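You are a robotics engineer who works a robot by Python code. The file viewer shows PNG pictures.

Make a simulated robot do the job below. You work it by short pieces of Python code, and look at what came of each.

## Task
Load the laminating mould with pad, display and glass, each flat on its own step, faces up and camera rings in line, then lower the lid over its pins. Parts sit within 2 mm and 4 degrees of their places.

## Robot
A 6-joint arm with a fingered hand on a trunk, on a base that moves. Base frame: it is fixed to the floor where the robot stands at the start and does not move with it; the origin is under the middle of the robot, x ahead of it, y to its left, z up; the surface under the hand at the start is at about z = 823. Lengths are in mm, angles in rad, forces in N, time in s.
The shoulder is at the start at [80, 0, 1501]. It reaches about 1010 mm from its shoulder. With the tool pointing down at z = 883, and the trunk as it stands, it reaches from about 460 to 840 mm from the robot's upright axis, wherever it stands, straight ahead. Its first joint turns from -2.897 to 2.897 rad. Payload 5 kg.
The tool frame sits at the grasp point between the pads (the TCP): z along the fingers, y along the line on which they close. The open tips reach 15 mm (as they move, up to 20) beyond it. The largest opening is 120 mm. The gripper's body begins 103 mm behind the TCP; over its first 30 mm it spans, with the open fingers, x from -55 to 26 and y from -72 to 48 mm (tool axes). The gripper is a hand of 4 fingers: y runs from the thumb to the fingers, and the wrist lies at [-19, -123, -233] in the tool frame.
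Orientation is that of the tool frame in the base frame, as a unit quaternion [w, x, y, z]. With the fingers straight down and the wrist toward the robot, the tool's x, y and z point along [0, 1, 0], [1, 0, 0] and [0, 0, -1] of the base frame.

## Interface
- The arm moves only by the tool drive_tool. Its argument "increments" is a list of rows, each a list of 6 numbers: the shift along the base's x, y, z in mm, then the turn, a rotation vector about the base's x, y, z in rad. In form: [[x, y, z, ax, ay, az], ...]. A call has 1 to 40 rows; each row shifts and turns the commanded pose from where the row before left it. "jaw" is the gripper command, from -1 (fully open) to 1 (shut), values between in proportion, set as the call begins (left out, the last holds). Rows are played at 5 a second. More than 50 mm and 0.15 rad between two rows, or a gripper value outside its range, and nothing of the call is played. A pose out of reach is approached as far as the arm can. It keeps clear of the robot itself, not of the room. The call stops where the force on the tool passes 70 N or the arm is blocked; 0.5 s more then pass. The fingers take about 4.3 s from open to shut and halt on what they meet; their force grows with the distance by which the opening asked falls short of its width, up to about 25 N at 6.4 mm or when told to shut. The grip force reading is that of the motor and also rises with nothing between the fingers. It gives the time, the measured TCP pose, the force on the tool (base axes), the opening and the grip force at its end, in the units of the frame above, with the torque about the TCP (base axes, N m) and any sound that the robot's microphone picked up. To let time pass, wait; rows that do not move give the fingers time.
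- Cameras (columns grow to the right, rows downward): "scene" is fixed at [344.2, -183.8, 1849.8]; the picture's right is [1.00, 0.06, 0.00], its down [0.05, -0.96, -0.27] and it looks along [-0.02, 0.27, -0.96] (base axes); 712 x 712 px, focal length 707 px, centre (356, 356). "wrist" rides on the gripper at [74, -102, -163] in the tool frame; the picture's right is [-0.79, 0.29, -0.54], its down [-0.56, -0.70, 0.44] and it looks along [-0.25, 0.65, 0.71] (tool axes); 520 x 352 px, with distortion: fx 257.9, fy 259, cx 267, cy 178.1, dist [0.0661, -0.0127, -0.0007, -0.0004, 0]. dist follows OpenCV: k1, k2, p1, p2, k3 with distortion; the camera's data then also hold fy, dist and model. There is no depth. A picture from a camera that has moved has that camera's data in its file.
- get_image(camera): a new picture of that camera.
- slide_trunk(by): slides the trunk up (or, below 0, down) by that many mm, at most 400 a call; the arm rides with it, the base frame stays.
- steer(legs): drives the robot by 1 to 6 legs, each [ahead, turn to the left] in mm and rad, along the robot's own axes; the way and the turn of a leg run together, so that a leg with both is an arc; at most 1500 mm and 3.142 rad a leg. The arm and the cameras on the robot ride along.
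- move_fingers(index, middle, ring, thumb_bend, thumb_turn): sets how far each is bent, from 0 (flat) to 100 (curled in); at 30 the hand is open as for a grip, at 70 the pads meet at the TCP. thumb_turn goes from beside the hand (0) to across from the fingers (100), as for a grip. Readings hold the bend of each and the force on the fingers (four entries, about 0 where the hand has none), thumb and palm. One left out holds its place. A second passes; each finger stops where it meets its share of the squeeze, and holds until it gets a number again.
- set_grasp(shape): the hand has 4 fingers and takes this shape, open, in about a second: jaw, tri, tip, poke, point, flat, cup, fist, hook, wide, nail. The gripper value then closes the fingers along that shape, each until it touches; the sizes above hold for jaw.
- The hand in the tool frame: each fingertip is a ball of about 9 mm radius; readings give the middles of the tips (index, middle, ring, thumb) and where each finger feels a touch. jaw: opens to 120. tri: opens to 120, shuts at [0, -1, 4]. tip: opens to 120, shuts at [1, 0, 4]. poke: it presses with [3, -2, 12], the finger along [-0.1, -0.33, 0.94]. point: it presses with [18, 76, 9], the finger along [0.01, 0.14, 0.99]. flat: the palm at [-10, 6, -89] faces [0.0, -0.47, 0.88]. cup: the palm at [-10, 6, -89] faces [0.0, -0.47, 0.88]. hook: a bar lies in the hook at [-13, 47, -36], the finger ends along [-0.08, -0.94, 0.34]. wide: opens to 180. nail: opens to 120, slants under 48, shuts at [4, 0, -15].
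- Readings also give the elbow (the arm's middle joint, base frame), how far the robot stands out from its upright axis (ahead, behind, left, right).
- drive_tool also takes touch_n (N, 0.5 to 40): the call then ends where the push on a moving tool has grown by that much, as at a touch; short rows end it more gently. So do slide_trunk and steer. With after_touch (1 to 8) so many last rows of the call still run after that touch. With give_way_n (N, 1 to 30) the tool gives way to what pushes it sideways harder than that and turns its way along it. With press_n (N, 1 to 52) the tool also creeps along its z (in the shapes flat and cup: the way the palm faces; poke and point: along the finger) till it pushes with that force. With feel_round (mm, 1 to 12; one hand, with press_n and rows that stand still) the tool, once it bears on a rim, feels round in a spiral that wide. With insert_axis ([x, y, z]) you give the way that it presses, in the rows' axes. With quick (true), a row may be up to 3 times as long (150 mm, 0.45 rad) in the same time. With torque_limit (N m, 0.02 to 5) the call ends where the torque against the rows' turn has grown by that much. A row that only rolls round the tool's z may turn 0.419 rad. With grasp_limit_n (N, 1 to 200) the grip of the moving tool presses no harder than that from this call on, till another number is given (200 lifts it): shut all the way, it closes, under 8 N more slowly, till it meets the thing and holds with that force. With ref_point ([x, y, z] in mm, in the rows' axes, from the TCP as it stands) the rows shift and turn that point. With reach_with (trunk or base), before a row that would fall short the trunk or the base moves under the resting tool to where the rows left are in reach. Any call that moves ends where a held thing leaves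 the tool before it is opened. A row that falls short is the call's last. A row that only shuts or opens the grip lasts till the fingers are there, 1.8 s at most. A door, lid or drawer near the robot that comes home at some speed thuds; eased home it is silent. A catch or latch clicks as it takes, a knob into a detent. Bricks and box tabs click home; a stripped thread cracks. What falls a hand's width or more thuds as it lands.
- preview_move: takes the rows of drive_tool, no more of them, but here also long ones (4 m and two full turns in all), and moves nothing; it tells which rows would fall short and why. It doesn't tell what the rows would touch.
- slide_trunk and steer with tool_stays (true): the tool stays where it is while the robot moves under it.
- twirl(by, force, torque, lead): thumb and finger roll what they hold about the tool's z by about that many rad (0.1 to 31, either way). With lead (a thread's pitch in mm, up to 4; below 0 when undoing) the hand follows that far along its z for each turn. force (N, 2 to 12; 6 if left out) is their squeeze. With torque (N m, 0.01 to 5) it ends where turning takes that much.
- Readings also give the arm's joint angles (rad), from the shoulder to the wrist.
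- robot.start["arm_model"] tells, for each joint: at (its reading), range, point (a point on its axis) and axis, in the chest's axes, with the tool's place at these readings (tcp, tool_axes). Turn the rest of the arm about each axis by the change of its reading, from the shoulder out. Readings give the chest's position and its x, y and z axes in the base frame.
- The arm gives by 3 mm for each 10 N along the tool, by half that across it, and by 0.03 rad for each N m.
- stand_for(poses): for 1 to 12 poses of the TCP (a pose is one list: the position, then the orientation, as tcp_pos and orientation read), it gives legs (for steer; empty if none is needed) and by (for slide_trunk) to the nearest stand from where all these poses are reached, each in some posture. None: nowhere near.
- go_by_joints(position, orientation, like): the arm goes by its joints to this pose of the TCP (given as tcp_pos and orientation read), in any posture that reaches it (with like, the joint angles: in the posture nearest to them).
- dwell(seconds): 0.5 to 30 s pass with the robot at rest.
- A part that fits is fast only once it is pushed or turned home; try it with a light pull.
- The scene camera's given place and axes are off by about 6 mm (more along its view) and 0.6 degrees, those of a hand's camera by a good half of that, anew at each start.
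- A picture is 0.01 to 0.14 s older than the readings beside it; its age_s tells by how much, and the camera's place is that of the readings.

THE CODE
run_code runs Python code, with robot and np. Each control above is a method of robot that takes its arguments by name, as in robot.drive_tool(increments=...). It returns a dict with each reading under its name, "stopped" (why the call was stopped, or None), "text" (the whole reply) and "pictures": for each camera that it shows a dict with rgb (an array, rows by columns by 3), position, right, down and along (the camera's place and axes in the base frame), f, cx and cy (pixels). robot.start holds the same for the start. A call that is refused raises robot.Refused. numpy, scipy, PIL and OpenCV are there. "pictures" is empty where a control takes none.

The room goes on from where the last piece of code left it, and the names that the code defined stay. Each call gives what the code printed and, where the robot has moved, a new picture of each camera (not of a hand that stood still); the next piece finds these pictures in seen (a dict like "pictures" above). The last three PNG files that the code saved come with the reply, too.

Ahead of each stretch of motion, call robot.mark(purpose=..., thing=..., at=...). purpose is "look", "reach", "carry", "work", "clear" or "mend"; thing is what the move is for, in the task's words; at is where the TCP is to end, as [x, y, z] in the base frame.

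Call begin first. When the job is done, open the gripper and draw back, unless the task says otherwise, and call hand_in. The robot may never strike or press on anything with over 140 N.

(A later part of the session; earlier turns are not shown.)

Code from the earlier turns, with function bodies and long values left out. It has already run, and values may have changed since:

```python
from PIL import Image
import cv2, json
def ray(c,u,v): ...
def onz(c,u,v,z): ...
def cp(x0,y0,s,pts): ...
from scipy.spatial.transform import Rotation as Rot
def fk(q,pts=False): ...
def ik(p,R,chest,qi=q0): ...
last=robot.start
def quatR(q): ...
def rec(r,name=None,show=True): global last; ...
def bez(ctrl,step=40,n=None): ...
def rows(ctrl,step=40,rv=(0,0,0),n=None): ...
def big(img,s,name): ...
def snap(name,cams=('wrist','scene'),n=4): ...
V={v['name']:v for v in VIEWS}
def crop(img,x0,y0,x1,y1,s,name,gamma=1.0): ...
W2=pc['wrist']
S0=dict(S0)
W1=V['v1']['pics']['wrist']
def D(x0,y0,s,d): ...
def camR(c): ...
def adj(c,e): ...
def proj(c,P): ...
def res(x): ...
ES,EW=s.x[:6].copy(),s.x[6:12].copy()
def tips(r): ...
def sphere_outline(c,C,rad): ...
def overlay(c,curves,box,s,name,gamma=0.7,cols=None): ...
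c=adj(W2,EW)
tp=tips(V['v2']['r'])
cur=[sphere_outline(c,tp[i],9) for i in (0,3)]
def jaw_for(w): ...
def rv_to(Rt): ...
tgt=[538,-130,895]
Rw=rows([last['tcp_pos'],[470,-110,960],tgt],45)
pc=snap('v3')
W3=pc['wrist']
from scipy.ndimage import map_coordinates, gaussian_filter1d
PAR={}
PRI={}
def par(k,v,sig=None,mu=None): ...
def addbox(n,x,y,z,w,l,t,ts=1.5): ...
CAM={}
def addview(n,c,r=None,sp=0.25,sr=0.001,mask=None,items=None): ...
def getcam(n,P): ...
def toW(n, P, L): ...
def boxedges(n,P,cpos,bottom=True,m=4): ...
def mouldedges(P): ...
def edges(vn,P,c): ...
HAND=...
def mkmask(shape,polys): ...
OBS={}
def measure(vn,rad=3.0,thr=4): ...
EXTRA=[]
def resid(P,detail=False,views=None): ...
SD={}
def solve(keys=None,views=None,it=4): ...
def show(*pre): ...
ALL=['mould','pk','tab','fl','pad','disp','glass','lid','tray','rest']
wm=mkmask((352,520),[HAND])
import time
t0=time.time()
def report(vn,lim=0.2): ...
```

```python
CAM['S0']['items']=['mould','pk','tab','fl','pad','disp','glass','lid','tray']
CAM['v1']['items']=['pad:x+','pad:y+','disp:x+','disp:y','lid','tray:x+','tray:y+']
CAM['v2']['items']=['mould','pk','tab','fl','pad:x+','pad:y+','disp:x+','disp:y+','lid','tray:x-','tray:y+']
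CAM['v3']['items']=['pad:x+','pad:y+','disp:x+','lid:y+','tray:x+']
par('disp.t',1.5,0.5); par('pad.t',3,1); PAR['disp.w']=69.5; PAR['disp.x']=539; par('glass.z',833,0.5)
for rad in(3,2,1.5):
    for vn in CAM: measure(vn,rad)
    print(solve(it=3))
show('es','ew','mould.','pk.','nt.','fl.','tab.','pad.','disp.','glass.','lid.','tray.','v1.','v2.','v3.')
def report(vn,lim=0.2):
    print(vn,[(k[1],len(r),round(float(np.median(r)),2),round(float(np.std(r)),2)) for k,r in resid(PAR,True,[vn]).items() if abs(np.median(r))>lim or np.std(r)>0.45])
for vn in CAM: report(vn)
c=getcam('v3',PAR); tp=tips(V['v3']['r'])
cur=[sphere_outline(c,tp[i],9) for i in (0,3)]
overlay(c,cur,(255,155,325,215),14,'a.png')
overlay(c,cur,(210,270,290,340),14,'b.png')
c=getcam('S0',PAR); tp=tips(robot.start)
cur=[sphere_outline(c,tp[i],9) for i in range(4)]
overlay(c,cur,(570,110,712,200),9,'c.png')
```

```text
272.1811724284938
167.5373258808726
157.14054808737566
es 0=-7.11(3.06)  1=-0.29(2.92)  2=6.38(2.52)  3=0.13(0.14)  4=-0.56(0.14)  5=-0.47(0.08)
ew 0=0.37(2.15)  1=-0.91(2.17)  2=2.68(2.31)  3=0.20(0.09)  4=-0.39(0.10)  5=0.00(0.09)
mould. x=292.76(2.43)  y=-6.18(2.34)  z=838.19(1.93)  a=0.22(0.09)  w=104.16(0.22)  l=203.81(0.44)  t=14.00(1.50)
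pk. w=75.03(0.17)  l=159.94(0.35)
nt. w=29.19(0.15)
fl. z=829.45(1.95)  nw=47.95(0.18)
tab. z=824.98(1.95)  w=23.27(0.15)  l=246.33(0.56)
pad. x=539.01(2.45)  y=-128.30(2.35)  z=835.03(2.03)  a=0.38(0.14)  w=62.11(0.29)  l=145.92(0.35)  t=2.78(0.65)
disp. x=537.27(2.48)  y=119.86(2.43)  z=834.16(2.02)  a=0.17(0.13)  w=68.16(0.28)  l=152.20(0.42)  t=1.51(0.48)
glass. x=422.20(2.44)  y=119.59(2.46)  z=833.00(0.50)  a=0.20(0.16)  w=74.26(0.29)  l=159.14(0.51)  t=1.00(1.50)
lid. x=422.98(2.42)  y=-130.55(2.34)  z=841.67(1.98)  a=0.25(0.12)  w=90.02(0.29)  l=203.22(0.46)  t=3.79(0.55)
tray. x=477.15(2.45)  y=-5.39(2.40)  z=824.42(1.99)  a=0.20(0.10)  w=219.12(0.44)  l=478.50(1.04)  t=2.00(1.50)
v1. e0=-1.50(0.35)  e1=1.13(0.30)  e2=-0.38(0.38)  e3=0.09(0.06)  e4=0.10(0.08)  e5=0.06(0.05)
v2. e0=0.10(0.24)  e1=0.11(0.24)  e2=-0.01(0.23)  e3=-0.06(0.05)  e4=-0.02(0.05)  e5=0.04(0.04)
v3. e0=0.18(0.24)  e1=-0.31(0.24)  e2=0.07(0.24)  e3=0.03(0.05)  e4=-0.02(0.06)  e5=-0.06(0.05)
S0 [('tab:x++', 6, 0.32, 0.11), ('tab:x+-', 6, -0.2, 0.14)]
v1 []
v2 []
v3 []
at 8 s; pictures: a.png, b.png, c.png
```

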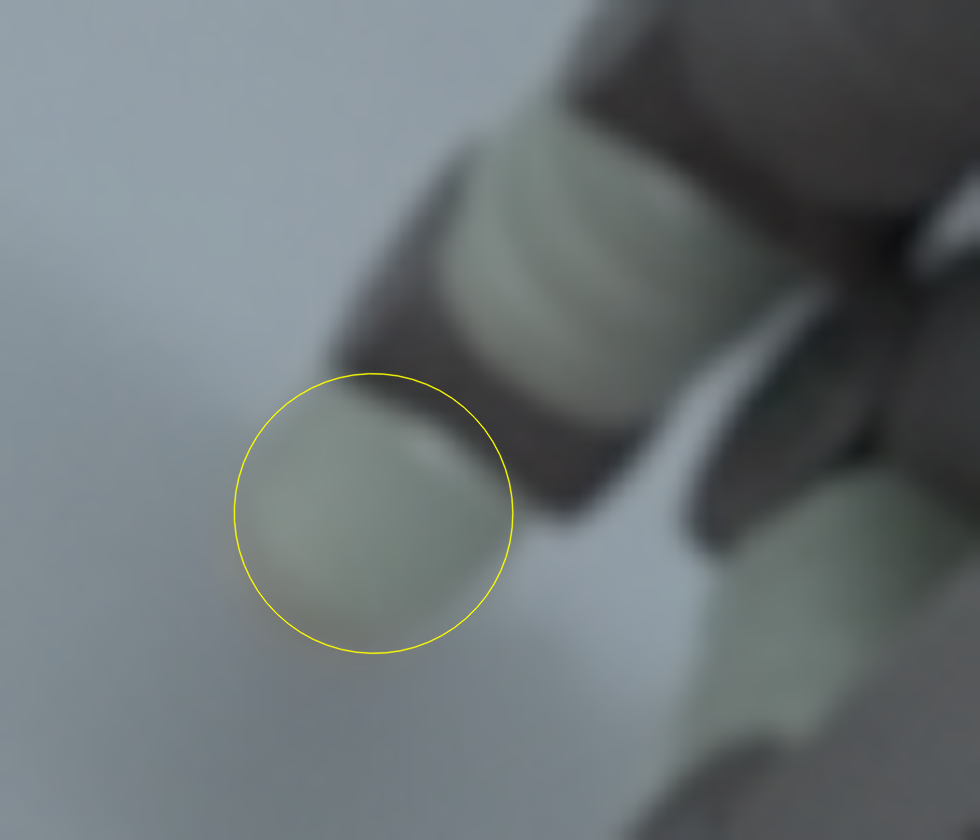

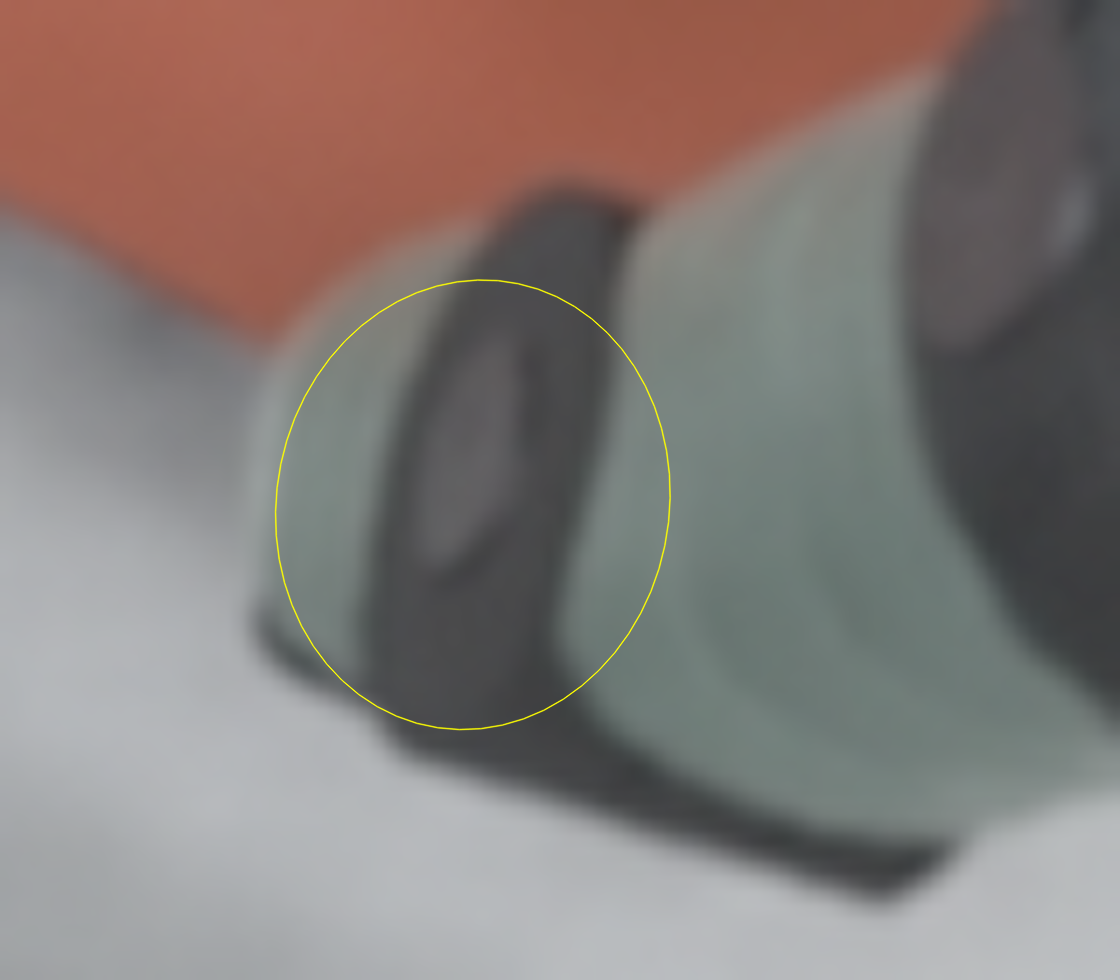

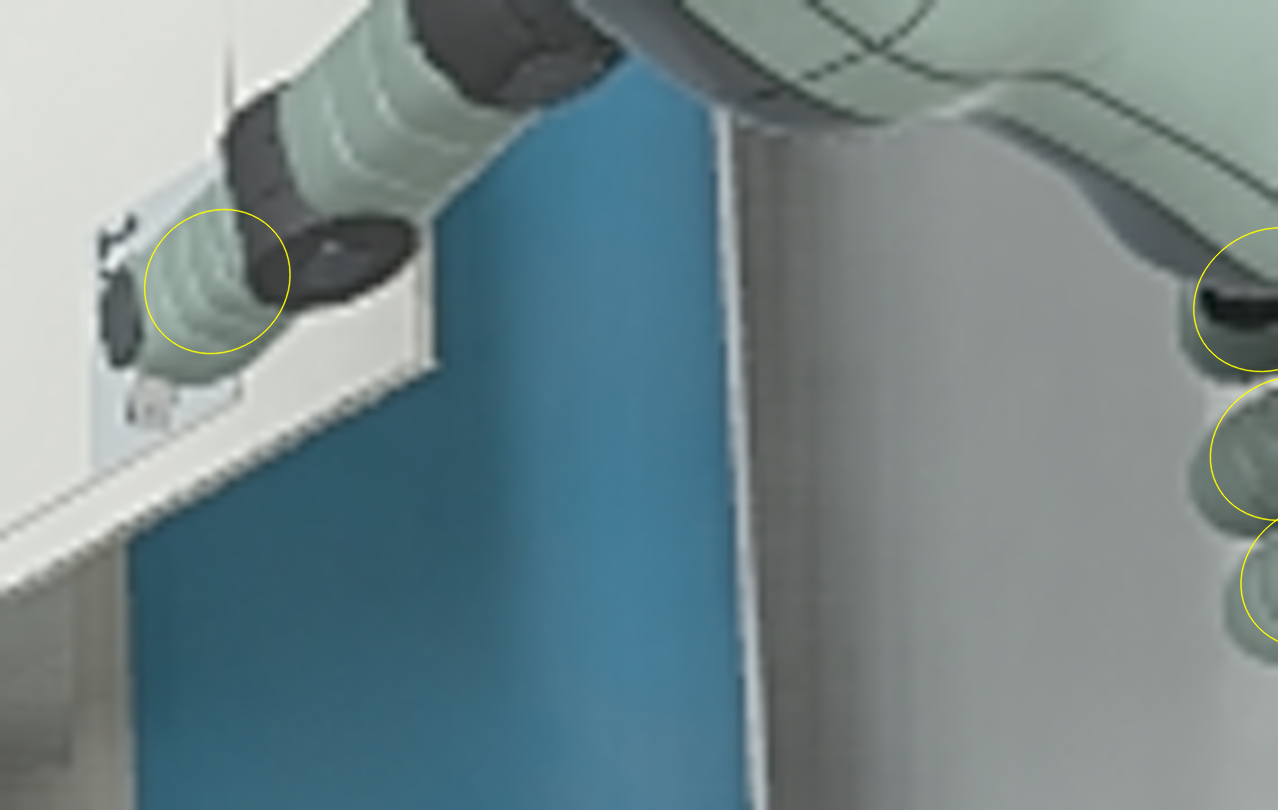

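```python
c=getcam('v2',PAR)
def onx(c,u,v,x):
    d=ray(c,u,v); return c['position']+d*(x-c['position'][0])/d[0]
mx=PAR['mould.x']
for p in cp(120,200,8,[(495,142),(570,185),(648,228),(503,102),(680,203)]): print(onx(c,*p,mx+52.1))
for p in cp(120,200,8,[(25,860),(140,912),(250,962)]): print(onx(c,*p,mx-52.1))
import matplotlib; matplotlib.use('Agg'); import matplotlib.pyplot as plt
def prof(vn,obj,axis,rng_,other,z):
    c=getcam(vn,PAR); img=CAM[vn]['c'].get('avg',CAM[vn]['c']['rgb'].astype(np.float32)).mean(2)
    s=np.arange(*rng_,0.1); o=np.arange(*other,0.5); A,B=np.meshgrid(s,o)
    L=np.stack([A,B,np.full_like(A,z)] if axis=='x' else [B,A,np.full_like(A,z)],-1)
    uv=proj(c,toW(obj,PAR,L)); return s,map_coordinates(img,[uv[...,1],uv[...,0]],order=3).mean(0)
fig,ax=plt.subplots(4,2,figsize=(15,14)); z=PAR['mould.z']
for j,vn in enumerate(['S0','v2']):
    for i,(a,rg,ot) in enumerate([('x',(-42,-24),(25,65)),('x',(24,42),(25,65)),('y',(66,84),(-25,25)),('y',(-84,-66),(15,27))]):
        s,p=prof(vn,'mould',a,rg,ot,z); ax[i,j].plot(s,p); ax[i,j].set_ylim(20,140); ax[i,j].grid(); ax[i,j].set_title(vn+a); ax[i,j].set_xticks(np.arange(*rg,1))
plt.tight_layout(); plt.savefig('c.png',dpi=80); plt.close()
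tp=tips(V['v2']['r'])
cur=[sphere_outline(c,tp[i],9) for i in (0,3)]
overlay(c,cur,(260,140,340,210),10,'a.png')
c=adj(robot.start['pictures']['wrist'],np.array([PAR['ew%d'%i] for i in range(6)])); tp=tips(robot.start)
cur=[sphere_outline(c,tp[i],9) for i in range(4)]
overlay(c,cur,(260,140,340,210),10,'b.png')
```

```text
[344.86   5.71 824.26]
[344.86  -7.21 824.66]
[344.86 -20.73 825.64]
[344.86   8.78 836.82]
[344.86 -21.05 838.23]
[240.66   6.42 826.59]
[240.66  -7.89 826.84]
[240.66 -22.   827.24]
Traceback (most recent call last):
  File "code13", line 8, in <module>
    import matplotlib; matplotlib.use('Agg'); import matplotlib.pyplot as plt
    ^^^^^^^^^^^^^^^^^
ModuleNotFoundError: No module named 'matplotlib'
at 8 s; pictures: none, as the robot has not moved
```

```python
def prof(vn,obj,axis,rng_,other,z,ch=None):
    c=getcam(vn,PAR); img=CAM[vn]['c'].get('avg',CAM[vn]['c']['rgb'].astype(np.float32)); img=img.mean(2) if ch is None else img[...,ch]
    s=np.arange(*rng_,0.1); o=np.arange(*other,0.5); A,B=np.meshgrid(s,o)
    L=np.stack([A,B,np.full_like(A,z)] if axis=='x' else [B,A,np.full_like(A,z)],-1)
    uv=proj(c,toW(obj,PAR,L)); return s,map_coordinates(img,[uv[...,1],uv[...,0]],order=3).mean(0)
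def plot(curves,title,yl=(20,140),W=700,H=280):
    im=np.full((H,W,3),255,np.uint8); s=curves[0][0]
    X=lambda x:(x-s[0])/(s[-1]-s[0])*(W-20)+10
    Y=lambda y:H-20-(y-yl[0])/(yl[1]-yl[0])*(H-30)
    for t in np.arange(np.ceil(s[0]),s[-1]):
        cv2.line(im,(int(X(t)),0),(int(X(t)),H-20),(215,215,215)); cv2.putText(im,'%d'%t,(int(X(t))-12,H-5),0,0.4,(0,0,0))
    for (s_,p),col in zip(curves,[(200,0,0),(0,150,0),(0,0,200),(0,0,0)]):
        cv2.polylines(im,[np.c_[X(s_),Y(p)].astype(np.int32)],False,col,1,cv2.LINE_AA)
    cv2.putText(im,title,(W//2-30,15),0,0.5,(0,0,0)); return im
z=PAR['mould.z']
SP=[('x',(-42,-24),(25,65)),('x',(24,42),(25,65)),('y',(66,84),(-25,25)),('y',(-84,-66),(15,27))]
Image.fromarray(np.hstack([np.vstack([plot([prof(vn,'mould',a,rg,ot,z)],vn+a) for a,rg,ot in SP]) for vn in['S0','v2']])).save('c.png')
c=getcam('v2',PAR)
tp=tips(V['v2']['r'])
cur=[sphere_outline(c,tp[i],9) for i in (0,3)]
overlay(c,cur,(260,140,340,210),10,'a.png')
c=adj(robot.start['pictures']['wrist'],np.array([PAR['ew%d'%i] for i in range(6)])); tp=tips(robot.start)
cur=[sphere_outline(c,tp[i],9) for i in range(4)]
overlay(c,cur,(260,140,340,210),10,'b.png')
```

```text
at 8 s; pictures: c.png, a.png, b.png
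```

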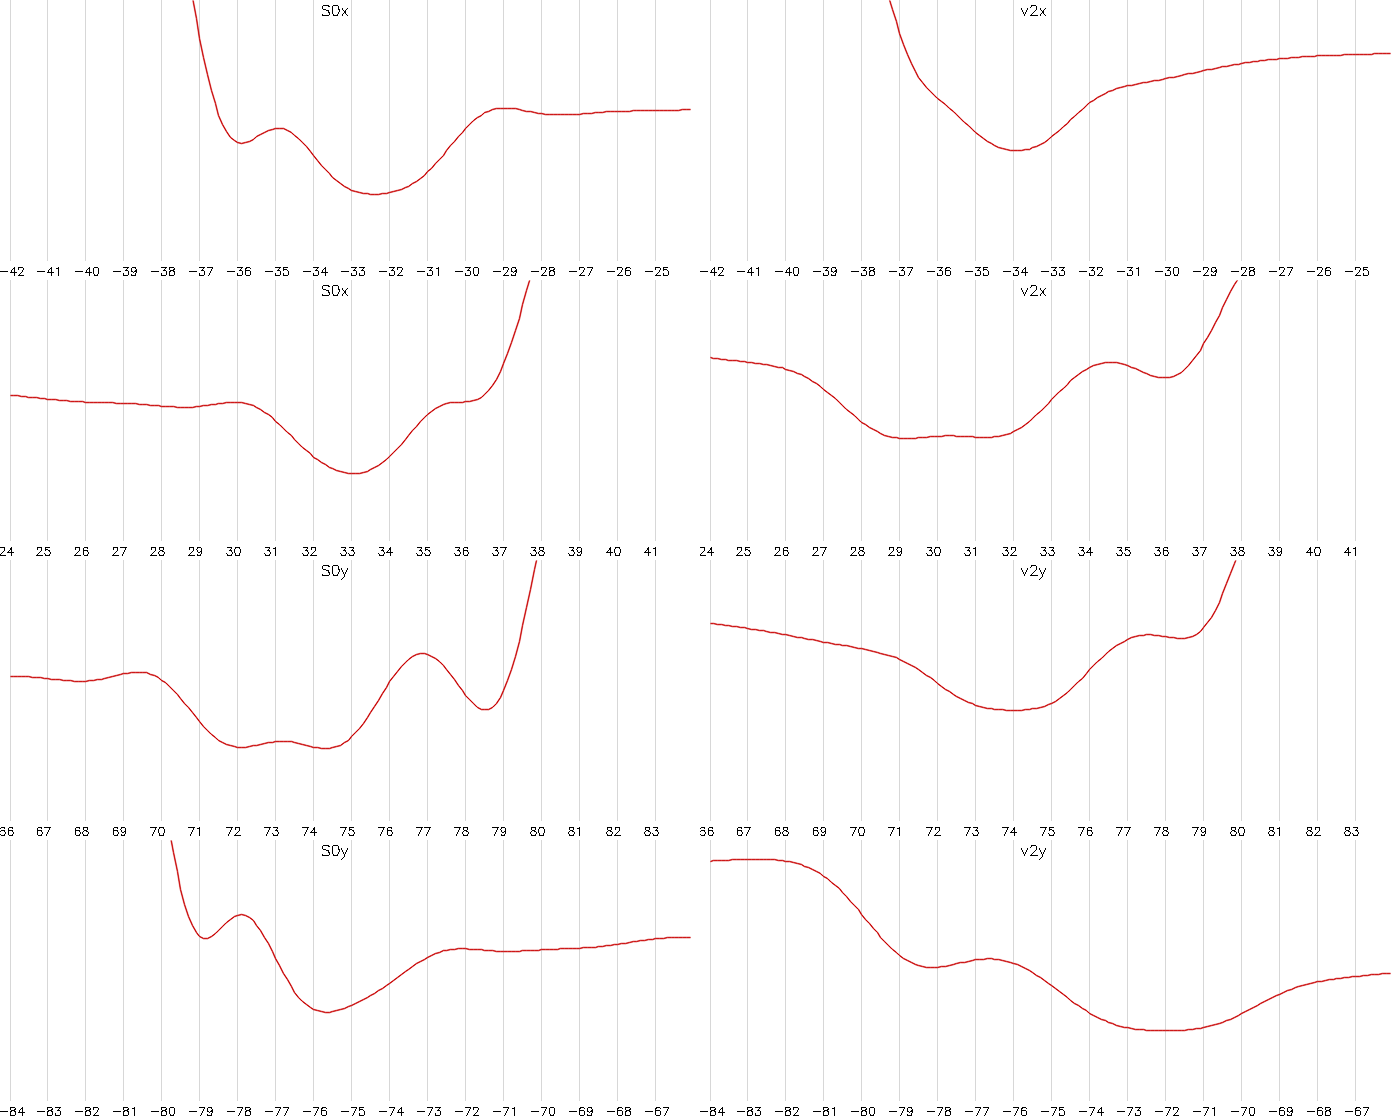

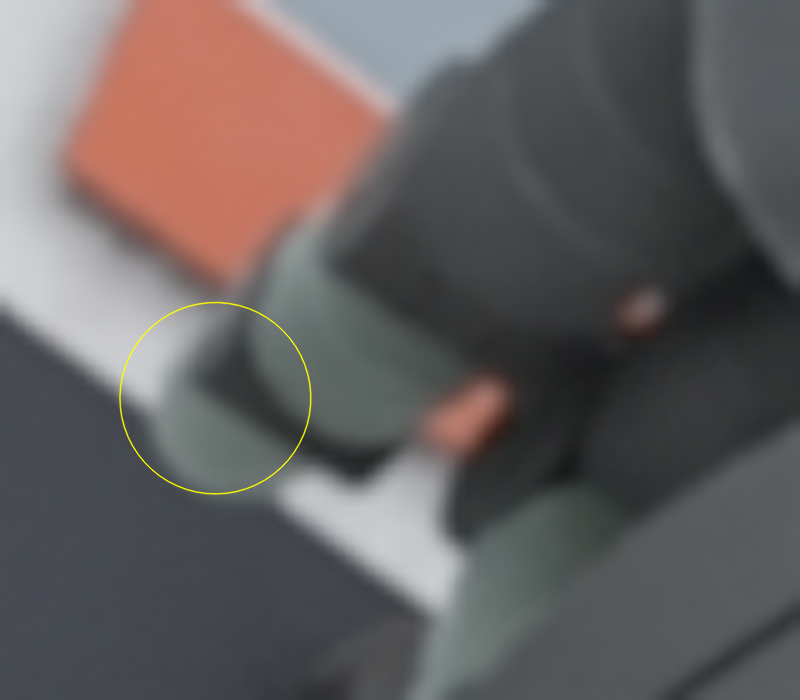

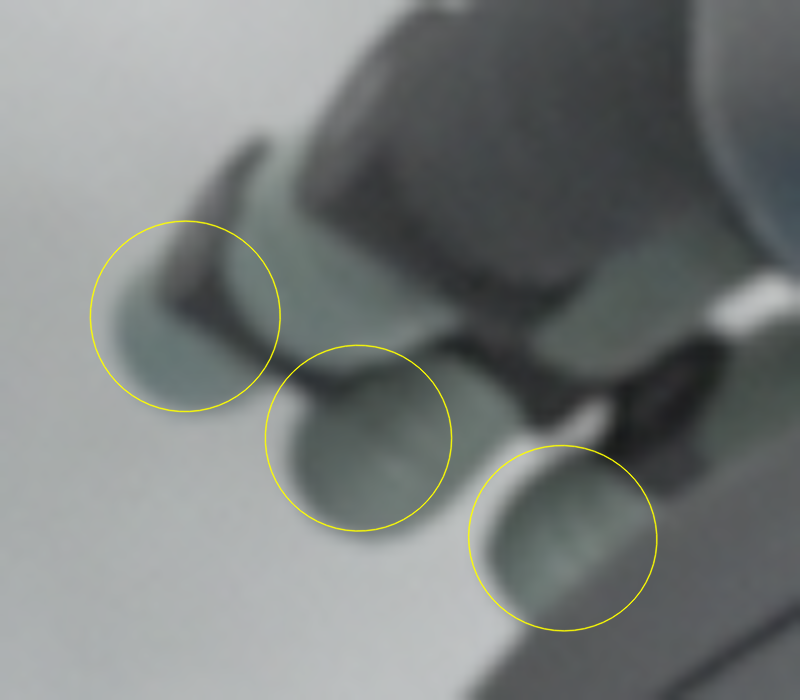

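```python
r=rec(robot.dwell(seconds=0.5)); print(r['text'])
pc=snap('v3b')
np.set_printoptions(precision=4)
print(W3['position'],pc['wrist']['position'],W3['along'],pc['wrist']['along'])
print(np.abs(pc['wrist']['avg']-W3['avg']).mean())
# camera in tool frame from all views
for n in ['v1','v2','v3','v3b']:
    rr=V[n]['r']; c=V[n]['pics']['wrist']; R=quatR(rr['orientation'])
    print(n,R.T@(c['position']-rr['tcp_pos']),R.T@c['along'],R.T@c['right'])
rr=robot.start; c=rr['pictures']['wrist']; R=quatR(rr['orientation']);print(R.T@(c['position']-rr['tcp_pos']),R.T@c['along'],R.T@c['right'])
np.set_printoptions(precision=2)
c=adj(pc['wrist'],np.array([PAR['ew%d'%i] for i in range(6)])); tp=tips(r)
cur=[sphere_outline(c,tp[i],9) for i in (0,3)]
overlay(c,cur,(255,155,325,215),14,'a.png',gamma=1)
overlay(c,cur,(210,270,290,340),14,'b.png')
```

```text
{'stopped': None, 'time': 8.9, 'tcp_pos': [539.9, -131.8, 895.6], 'orientation': [0.0, 0.708, 0.707, 0.0], 'wrist_force': [1.0, -0.1, -0.7], 'ft_torque': [0.01, 0.05, -0.02], 'width': 81.3, 'gripper_force': 0.1, 'finger forces': [0.0, 0.0, 0.0, 0.1, 0.1, 0.0], 'fingertips': [[0.2, 49.1, 5.0], [-11.9, -3.4, -55.6], [-33.0, -8.4, -64.8], [-0.6, -50.6, 3.9]]}
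time: 8.9
tcp_pos: [539.9, -131.8, 895.6]
orientation: [0.0, 0.708, 0.707, 0.0]
wrist_force: [1.0, -0.1, -0.7]
mean force: [-0.16, 0.2, -0.21]
ft_torque: [0.01, 0.05, -0.02]
width: 81.3
gripper_force: 0.1
shape: tip
bend: [43.0, 93.0, 95.0, 43.0, 99.0]
finger forces: [0.0, 0.0, 0.0, 0.1, 0.1, 0.0]
fingertips: [[0.2, 49.1, 5.0], [-11.9, -3.4, -55.6], [-33.0, -8.4, -64.8], [-0.6, -50.6, 3.9]]
joint angles: [0.276, 0.438, 0.0, 1.187, 0.195, -1.007, -0.328]
elbow: [89.4, -55.9, 1148.1]
trunk travel left (down, up): [-780.0, 60.0]
robot x, y, heading: [-187.9, -0.6, 0.0]
stands out: [799.0, 296.0, 338.0, 338.0]
chest position: [-191.2, 0.5, 1500.3]
chest axes: [[1.0, -0.0018, 0.0], [0.0018, 1.0, 0.0001], [0.0, -0.0001, 1.0]]
[ 438.3  -57.1 1058.6] [ 439.   -58.1 1057.2] [ 0.6512 -0.2517 -0.7159] [ 0.6516 -0.2528 -0.7152]
2.9289186
v1 [  73.4 -100.3 -162. ] [-0.2531  0.6523  0.7144] [-0.7894  0.2874 -0.5423]
v2 [  72.9887 -101.2711 -164.1401] [-0.2549  0.6518  0.7144] [-0.7888  0.2872 -0.5435]
v3 [  74.9857 -101.9354 -162.2502] [-0.2518  0.6526  0.7146] [-0.7883  0.29   -0.5426]
v3b [  73.5573 -101.0041 -161.6   ] [-0.2519  0.652   0.7152] [-0.7897  0.2886 -0.5413]
[  73.  -102.  -163.2] [-0.2528  0.6535  0.7135] [-0.7893  0.2872 -0.5427]
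at 9 s; pictures: scene, wrist, a.png, b.png
```

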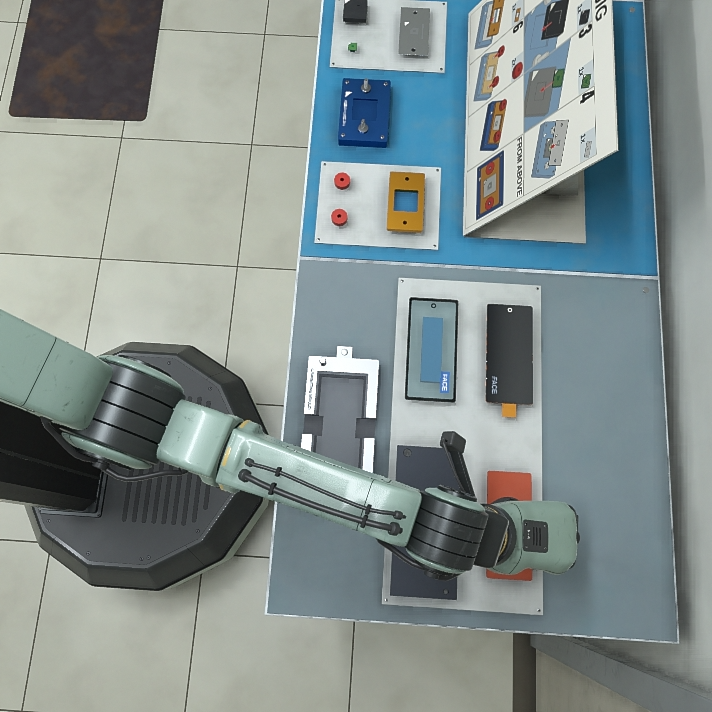

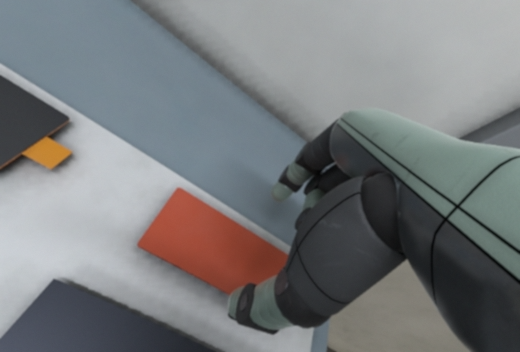

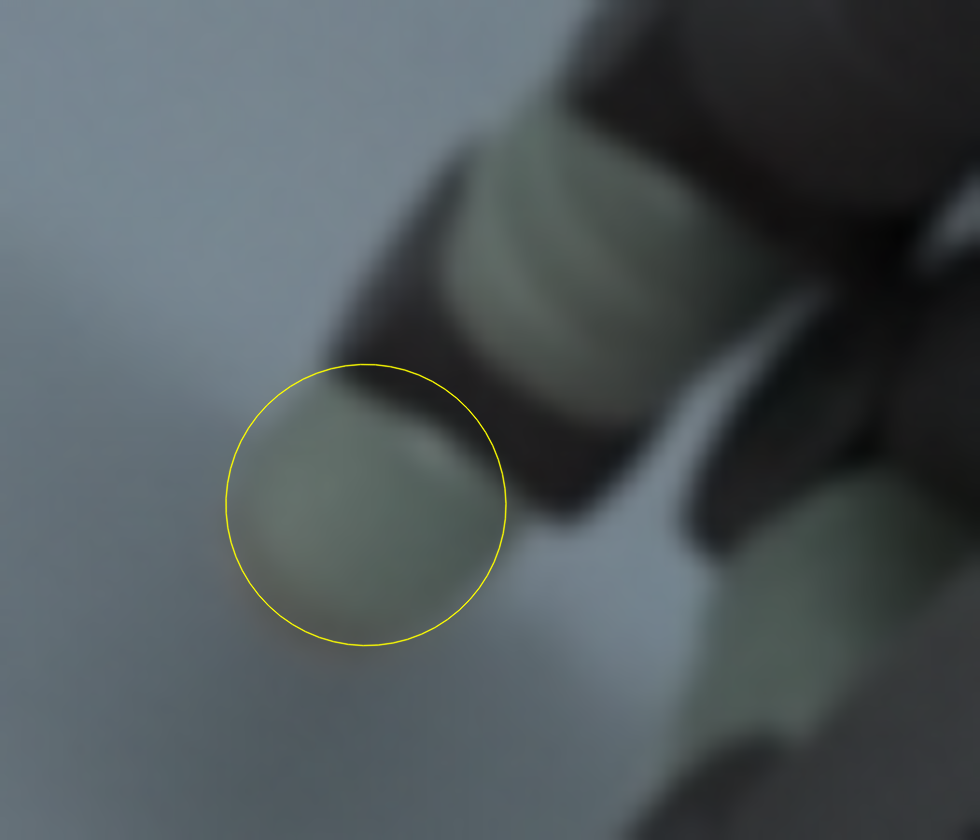

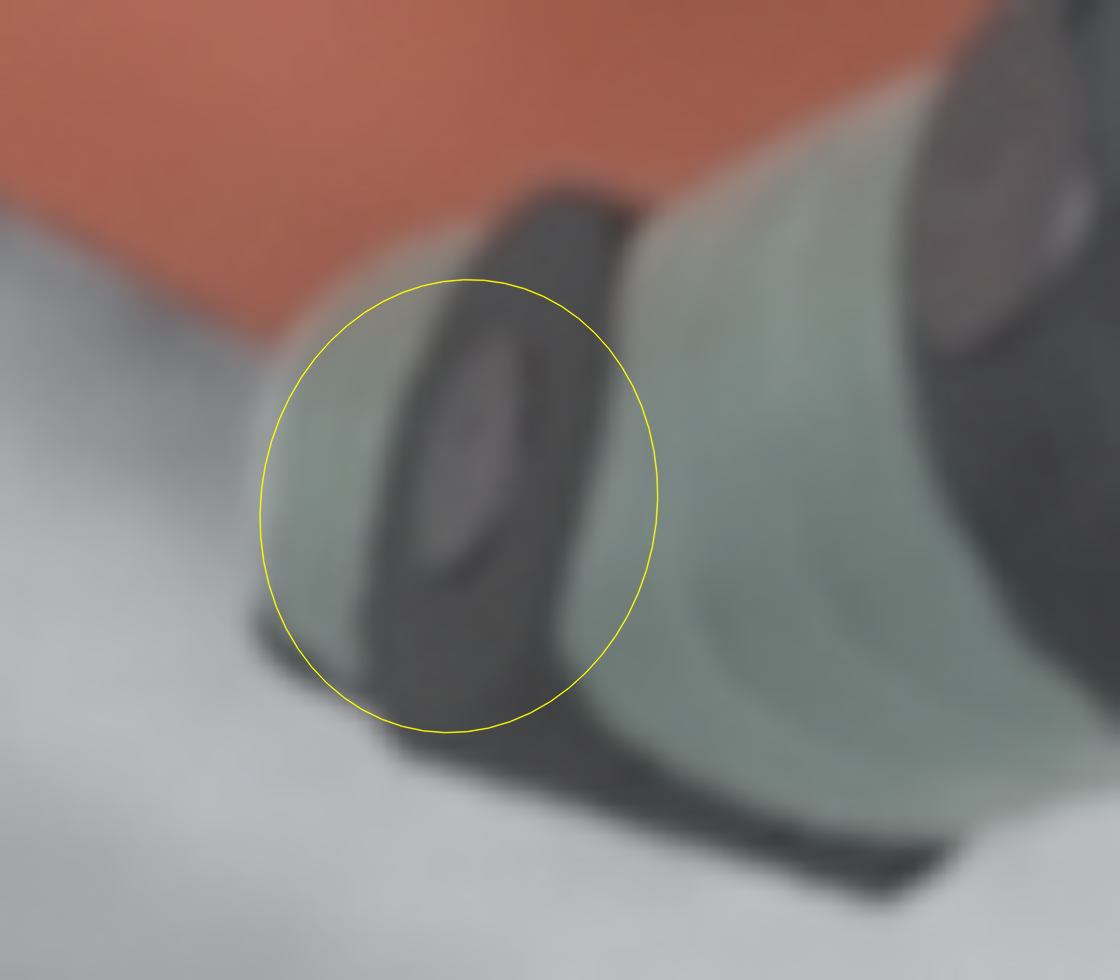

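```python
smp=[(V[n]['r'],V[n]['pics']['wrist']) for n in ['v1','v2','v3','v3b']]+[(robot.start,robot.start['pictures']['wrist'])]
CT=np.mean([quatR(r['orientation']).T@(c['position']-r['tcp_pos']) for r,c in smp],0)
CR=Rot.from_matrix([quatR(r['orientation']).T@camR(c) for r,c in smp]).mean().as_matrix()
def toolR(r,c): return Rot.from_matrix([quatR(r['orientation']),camR(c)@CR.T]).mean([0.4,0.6]).as_matrix()
def fixcam(r,c):
    R=toolR(r,c); c=dict(c); c['position']=np.array(r['tcp_pos'])+R@CT; c['right'],c['down'],c['along']=(R@CR).T; c['toolR']=R
    return c
def wview(n,items,sp=0.25,sr=0.0008,mask=None):
    addview(n,fixcam(V[n]['r'],V[n]['pics']['wrist']),V[n]['r'],sp,sr,wm if mask is None else mask,items)
for n in['v1','v2','v3']: wview(n,CAM[n]['items'],*( (0.5,0.001) if n=='v1' else ()))
wview('v3b',CAM['v3']['items'])
CTOOL=dict(W3); CTOOL['position']=CT; CTOOL['right'],CTOOL['down'],CTOOL['along']=CR.T
def camtool(P): return adj(CTOOL,np.array([P['ew%d'%i] for i in range(6)]))
ft=[(robot.start['fingertips'][i],cp(260,140,10,[q])[0]) for i,q in enumerate([(200,326),(378,452),(578,552)])]+[(V['v2']['r']['fingertips'][0],cp(260,140,10,[(243,412)])[0]),(V['v3']['r']['fingertips'][0],cp(255,155,14,[(370,510)])[0])]
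st=tips(robot.start)
fs=[(st[i],cp(570,110,9,[q])[0]) for i,q in enumerate([(1256,310),(1268,464),(1303,592),(205,300)])]
EXTRA[:]=[lambda P:np.concatenate([(proj(camtool(P),np.array(a))-b)/2.0 for a,b in ft]),
          lambda P:np.concatenate([(proj(getcam('S0',P),a)-b)/2.0 for a,b in fs])]
for rad in(2,1.5):
    for vn in CAM: measure(vn,rad)
    print(solve(it=3))
show('es','ew','mould.','pk.','nt.','fl.','tab.','pad.','disp.','glass.','lid.','tray.','v1.','v2.','v3.','v3b.')
for vn in CAM: report(vn)
print([f(PAR)*2 for f in EXTRA])
```

```text
164.32252770328262
156.4495865394483
es 0=-10.43(2.39)  1=-4.14(2.33)  2=3.81(1.61)  3=0.04(0.13)  4=-0.33(0.14)  5=-0.18(0.07)
ew 0=-2.07(0.81)  1=-1.87(0.72)  2=0.69(1.45)  3=0.12(0.07)  4=-0.06(0.09)  5=0.24(0.08)
mould. x=292.67(1.11)  y=-3.63(0.85)  z=836.72(1.26)  a=-0.12(0.08)  w=104.66(0.19)  l=204.67(0.37)  t=14.00(1.50)
pk. w=75.40(0.15)  l=160.63(0.30)
nt. w=29.31(0.15)
fl. z=828.01(1.29)  nw=48.17(0.17)
tab. z=823.46(1.30)  w=23.38(0.15)  l=247.35(0.48)
pad. x=539.30(1.16)  y=-127.85(0.81)  z=834.50(1.39)  a=0.07(0.12)  w=62.37(0.28)  l=146.43(0.31)  t=2.96(0.62)
disp. x=538.97(1.12)  y=121.42(0.82)  z=833.47(1.39)  a=-0.13(0.12)  w=68.47(0.27)  l=152.78(0.37)  t=1.52(0.47)
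glass. x=423.33(1.03)  y=121.54(0.96)  z=833.00(0.50)  a=-0.13(0.16)  w=74.52(0.25)  l=159.60(0.40)  t=1.00(1.50)
lid. x=422.64(1.12)  y=-129.36(0.84)  z=840.89(1.33)  a=-0.04(0.11)  w=90.27(0.28)  l=204.12(0.39)  t=4.15(0.55)
tray. x=477.94(1.12)  y=-4.05(0.83)  z=823.49(1.36)  a=-0.10(0.08)  w=220.39(0.36)  l=480.53(0.85)  t=2.00(1.50)
v1. e0=-0.05(0.28)  e1=0.81(0.24)  e2=-0.96(0.33)  e3=0.01(0.05)  e4=0.03(0.05)  e5=0.00(0.04)
v2. e0=0.06(0.24)  e1=-0.17(0.23)  e2=0.31(0.23)  e3=-0.03(0.04)  e4=-0.02(0.04)  e5=0.02(0.04)
v3. e0=-0.02(0.20)  e1=-0.03(0.17)  e2=-0.03(0.23)  e3=0.02(0.04)  e4=-0.00(0.04)  e5=-0.03(0.04)
v3b. e0=-0.05(0.20)  e1=-0.01(0.17)  e2=-0.06(0.23)  e3=0.00(0.04)  e4=-0.00(0.04)  e5=0.00(0.04)
S0 [('tab:x++', 6, 0.31, 0.11)]
v1 []
v2 []
v3 []
v3b []
[array([ 0.23, -0.07, -0.41, -0.67, -0.12, -0.82, -0.17, -0.97, -0.12,  0.41]), array([-1.12,  0.26, -0.47, -0.37, -0.76, -0.47, -0.68, -0.18])]
at 9 s; pictures: none, as the robot has not moved
```

```python
tgt=np.array([539.7,-127.7,845])
robot.mark(purpose='reach',thing='pad',at=[539.7,-127.7,840.5])
p=np.array([539.9,-131.9,895.8])
r=rec(robot.drive_tool(increments=rows([p,[539.7,-127.7,880],tgt],16),jaw=jaw_for(76)))
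pc=snap('v4')
wview('v4',['pad:x+','pad:y+','pad:x-','disp:x+','lid:y+','tray:x+'])
for rad in(3,1.5):
    measure('v4',rad); print(solve(it=3))
show('ew','mould.','pad.','tray.','v4.')
report('v4')
def ov(vn,box,s,name,extra=[],gamma=0.7):
    c=getcam(vn,PAR); t=np.linspace(0,1,20)[:,None]
    cur=[A+t*(B-A) for A,B in edges(vn,PAR,c).values()]+list(extra)
    cur=[X[((X-c['position'])@c['along'])>0.55*np.linalg.norm(X-c['position'],axis=1)] for X in cur]
    overlay(c,[X for X in cur if len(X)>1],box,s,name,gamma)
c=getcam('v4',PAR); tp=tips(r)
ov('v4',(100,100,360,352),5,'a.png',[sphere_outline(c,tp[i],9) for i in (0,3)])
```

```text
{'stopped': None, 'time': 10.3, 'tcp_pos': [540.2, -125.8, 845.3], 'orientation': [-0.001, 0.708, 0.707, 0.0], 'wrist_force': [0.7, 0.2, 0.1], 'ft_torque': [-0.01, -0.01, -0.01], 'width': 77.7, 'gripper_force': 0.1, 'finger forces': [0.1, 0.0, 0.0, 0.0, 0.0, 0.0], 'fingertips': [[-0.4, 46.8, 5.3], [-11.9, -3.4, -55.6], [-33.0, -9.1, -65.7], [-0.3, -48.3, 3.7]]}
193.90225283329886
191.6928752861458
ew 0=-2.24(0.80)  1=-1.48(0.71)  2=1.29(1.45)  3=0.27(0.07)  4=0.01(0.08)  5=0.27(0.08)
mould. x=293.49(1.10)  y=-3.67(0.85)  z=837.13(1.23)  a=-0.11(0.08)  w=104.47(0.18)  l=204.20(0.34)  t=14.00(1.50)
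pad. x=539.56(1.15)  y=-127.55(0.80)  z=835.77(1.32)  a=0.11(0.11)  w=62.20(0.28)  l=146.11(0.29)  t=3.39(0.56)
tray. x=478.39(1.11)  y=-4.05(0.82)  z=824.40(1.31)  a=-0.07(0.08)  w=220.10(0.34)  l=479.47(0.78)  t=2.00(1.50)
v4. e0=-0.52(0.19)  e1=-0.56(0.15)  e2=-0.55(0.22)  e3=-0.01(0.04)  e4=0.01(0.04)  e5=0.04(0.04)
v4 []
at 10 s; pictures: scene, wrist, a.png
```

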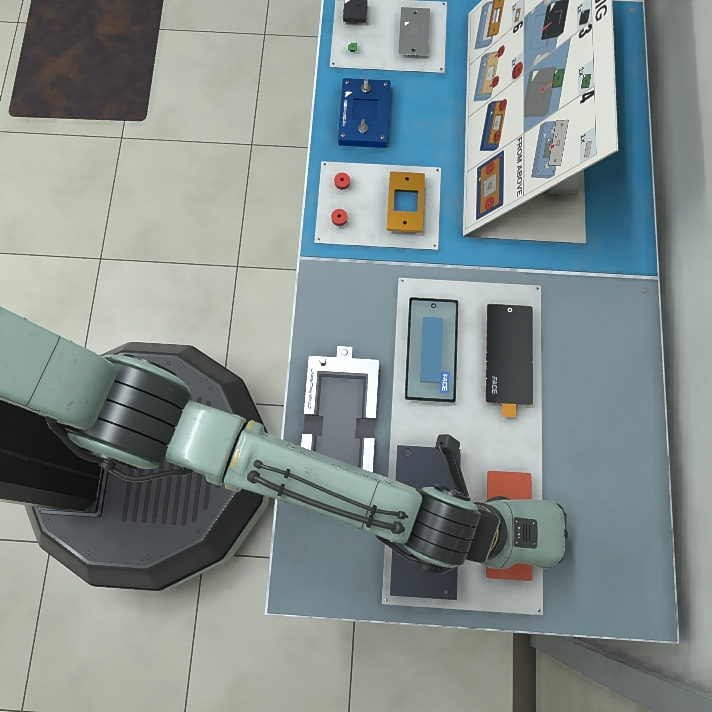

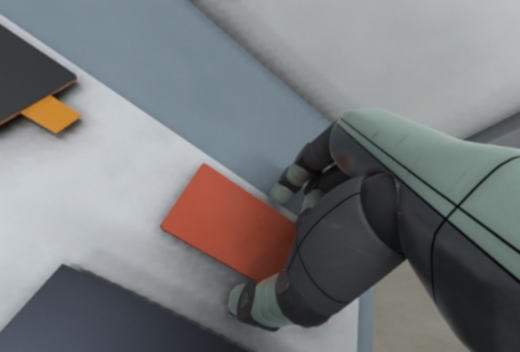

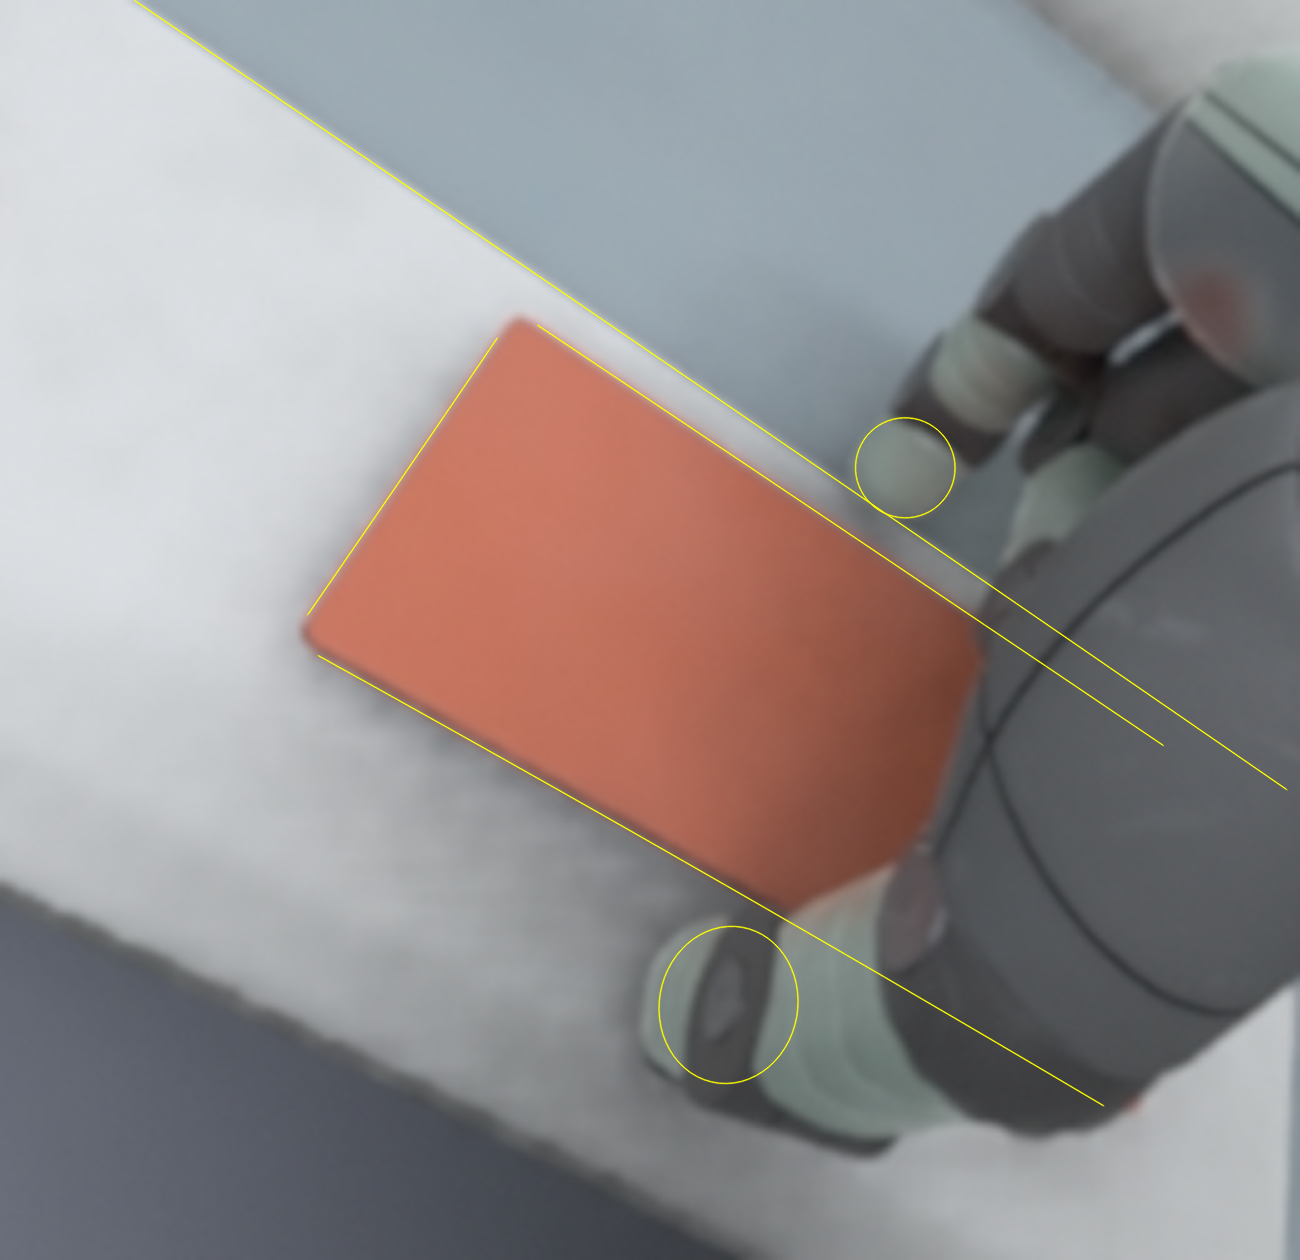

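```python
Rw=[[-0.2,-0.6,-2,0,0,0],[0,-0.5,-1.5,0,0,0]]+[[0,0,-0.8,0,0,0]]*10
r=rec(robot.drive_tool(increments=Rw,touch_n=2.0)); print(r['text'])
pc=snap('v5')
wview('v5',['pad:x+','pad:y+','pad:x-','disp:x+','lid:y+','tray:x+'])
for n in['v2','v3','v3b','v4','v5']:
    for i in range(3): PRI['%s.e%d'%(n,i)]=(0,0.5)
for rad in(3,1.5):
    measure('v5',rad); print(solve(it=3))
show('ew','mould.','pad.','tray.','v3.','v4.','v5.')
c=getcam('v5',PAR); tp=tips(r); print(tp)
ov('v5',(100,100,360,352),5,'a.png',[sphere_outline(c,tp[i],9) for i in (0,3)])
```

```text
{'stopped': "stopped in row 5: the force on the tool changed by as much as was asked; the commanded pose now lies on the row's line, as far along as the tool got", 'time': 11.8, 'tcp_pos': [538.9, -128.7, 841.1], 'orientation': [-0.001, 0.708, 0.707, 0.0], 'wrist_force': [-0.1, -0.5, 1.3], 'ft_torque': [-0.01, -0.01, 0.0], 'width': 77.7, 'gripper_force': 0.1, 'finger forces': [0.1, 0.0, 0.1, 0.0, 0.5, 0.0], 'fingertips': [[-0.4, 46.8, 5.3], [-11.9, -3.4, -55.6], [-33.0, -9.1, -65.7], [-0.3, -48.3, 3.7]]}
time: 11.8
tcp_pos: [538.9, -128.7, 841.1]
orientation: [-0.001, 0.708, 0.707, 0.0]
wrist_force: [-0.1, -0.5, 1.3]
ft_torque: [-0.01, -0.01, 0.0]
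width: 77.7
gripper_force: 0.1
shape: tip
bend: [44.0, 93.0, 95.0, 44.0, 100.0]
finger forces: [0.1, 0.0, 0.1, 0.0, 0.5, 0.0]
fingertips: [[-0.4, 46.8, 5.3], [-11.9, -3.4, -55.6], [-33.0, -9.1, -65.7], [-0.3, -48.3, 3.7]]
touch: [-, -, -, [4.4, -54.6, 14.9]]
joint angles: [0.271, 0.459, 0.0, 0.993, 0.218, -0.836, -0.365]
elbow: [97.1, -55.6, 1151.0]
joints allow a turn about the tool's z of: [1.396, -0.698]
trunk travel left (down, up): [-780.0, 60.0]
robot x, y, heading: [-187.9, -0.6, 0.0]
stands out: [798.0, 296.0, 338.0, 338.0]
chest position: [-191.3, 0.5, 1500.3]
chest axes: [[1.0, -0.0017, 0.0], [0.0017, 1.0, 0.0], [0.0, 0.0, 1.0]]
stopped in row 5: the force on the tool changed by as much as was asked; the commanded pose now lies on the row's line, as far along as the tool got
228.2056322384567
226.75497082915302
ew 0=-1.93(0.83)  1=-1.61(0.74)  2=1.10(1.50)  3=0.20(0.08)  4=-0.08(0.09)  5=0.21(0.09)
mould. x=293.14(1.13)  y=-4.12(0.98)  z=837.08(1.36)  a=-0.04(0.11)  w=104.60(0.22)  l=204.52(0.43)  t=14.00(1.50)
pad. x=539.76(1.24)  y=-127.87(0.86)  z=835.04(1.41)  a=0.23(0.13)  w=62.16(0.29)  l=146.34(0.34)  t=2.68(0.56)
tray. x=478.35(1.15)  y=-4.21(0.86)  z=823.68(1.41)  a=-0.03(0.11)  w=220.21(0.45)  l=480.31(0.98)  t=2.00(1.50)
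v3. e0=0.25(0.31)  e1=0.10(0.24)  e2=0.19(0.42)  e3=0.02(0.04)  e4=0.00(0.05)  e5=-0.03(0.03)
v4. e0=0.03(0.29)  e1=-0.69(0.24)  e2=-1.54(0.35)  e3=-0.03(0.04)  e4=0.02(0.04)  e5=0.01(0.04)
v5. e0=-0.77(0.29)  e1=0.31(0.24)  e2=1.03(0.35)  e3=0.06(0.04)  e4=-0.04(0.04)  e5=-0.01(0.04)
[[ 585.69 -129.16  835.73]
 [ 535.56 -140.67  896.69]
 [ 529.85 -161.78  906.77]
 [ 490.59 -128.93  837.47]]
at 12 s; pictures: scene, wrist, a.png
```

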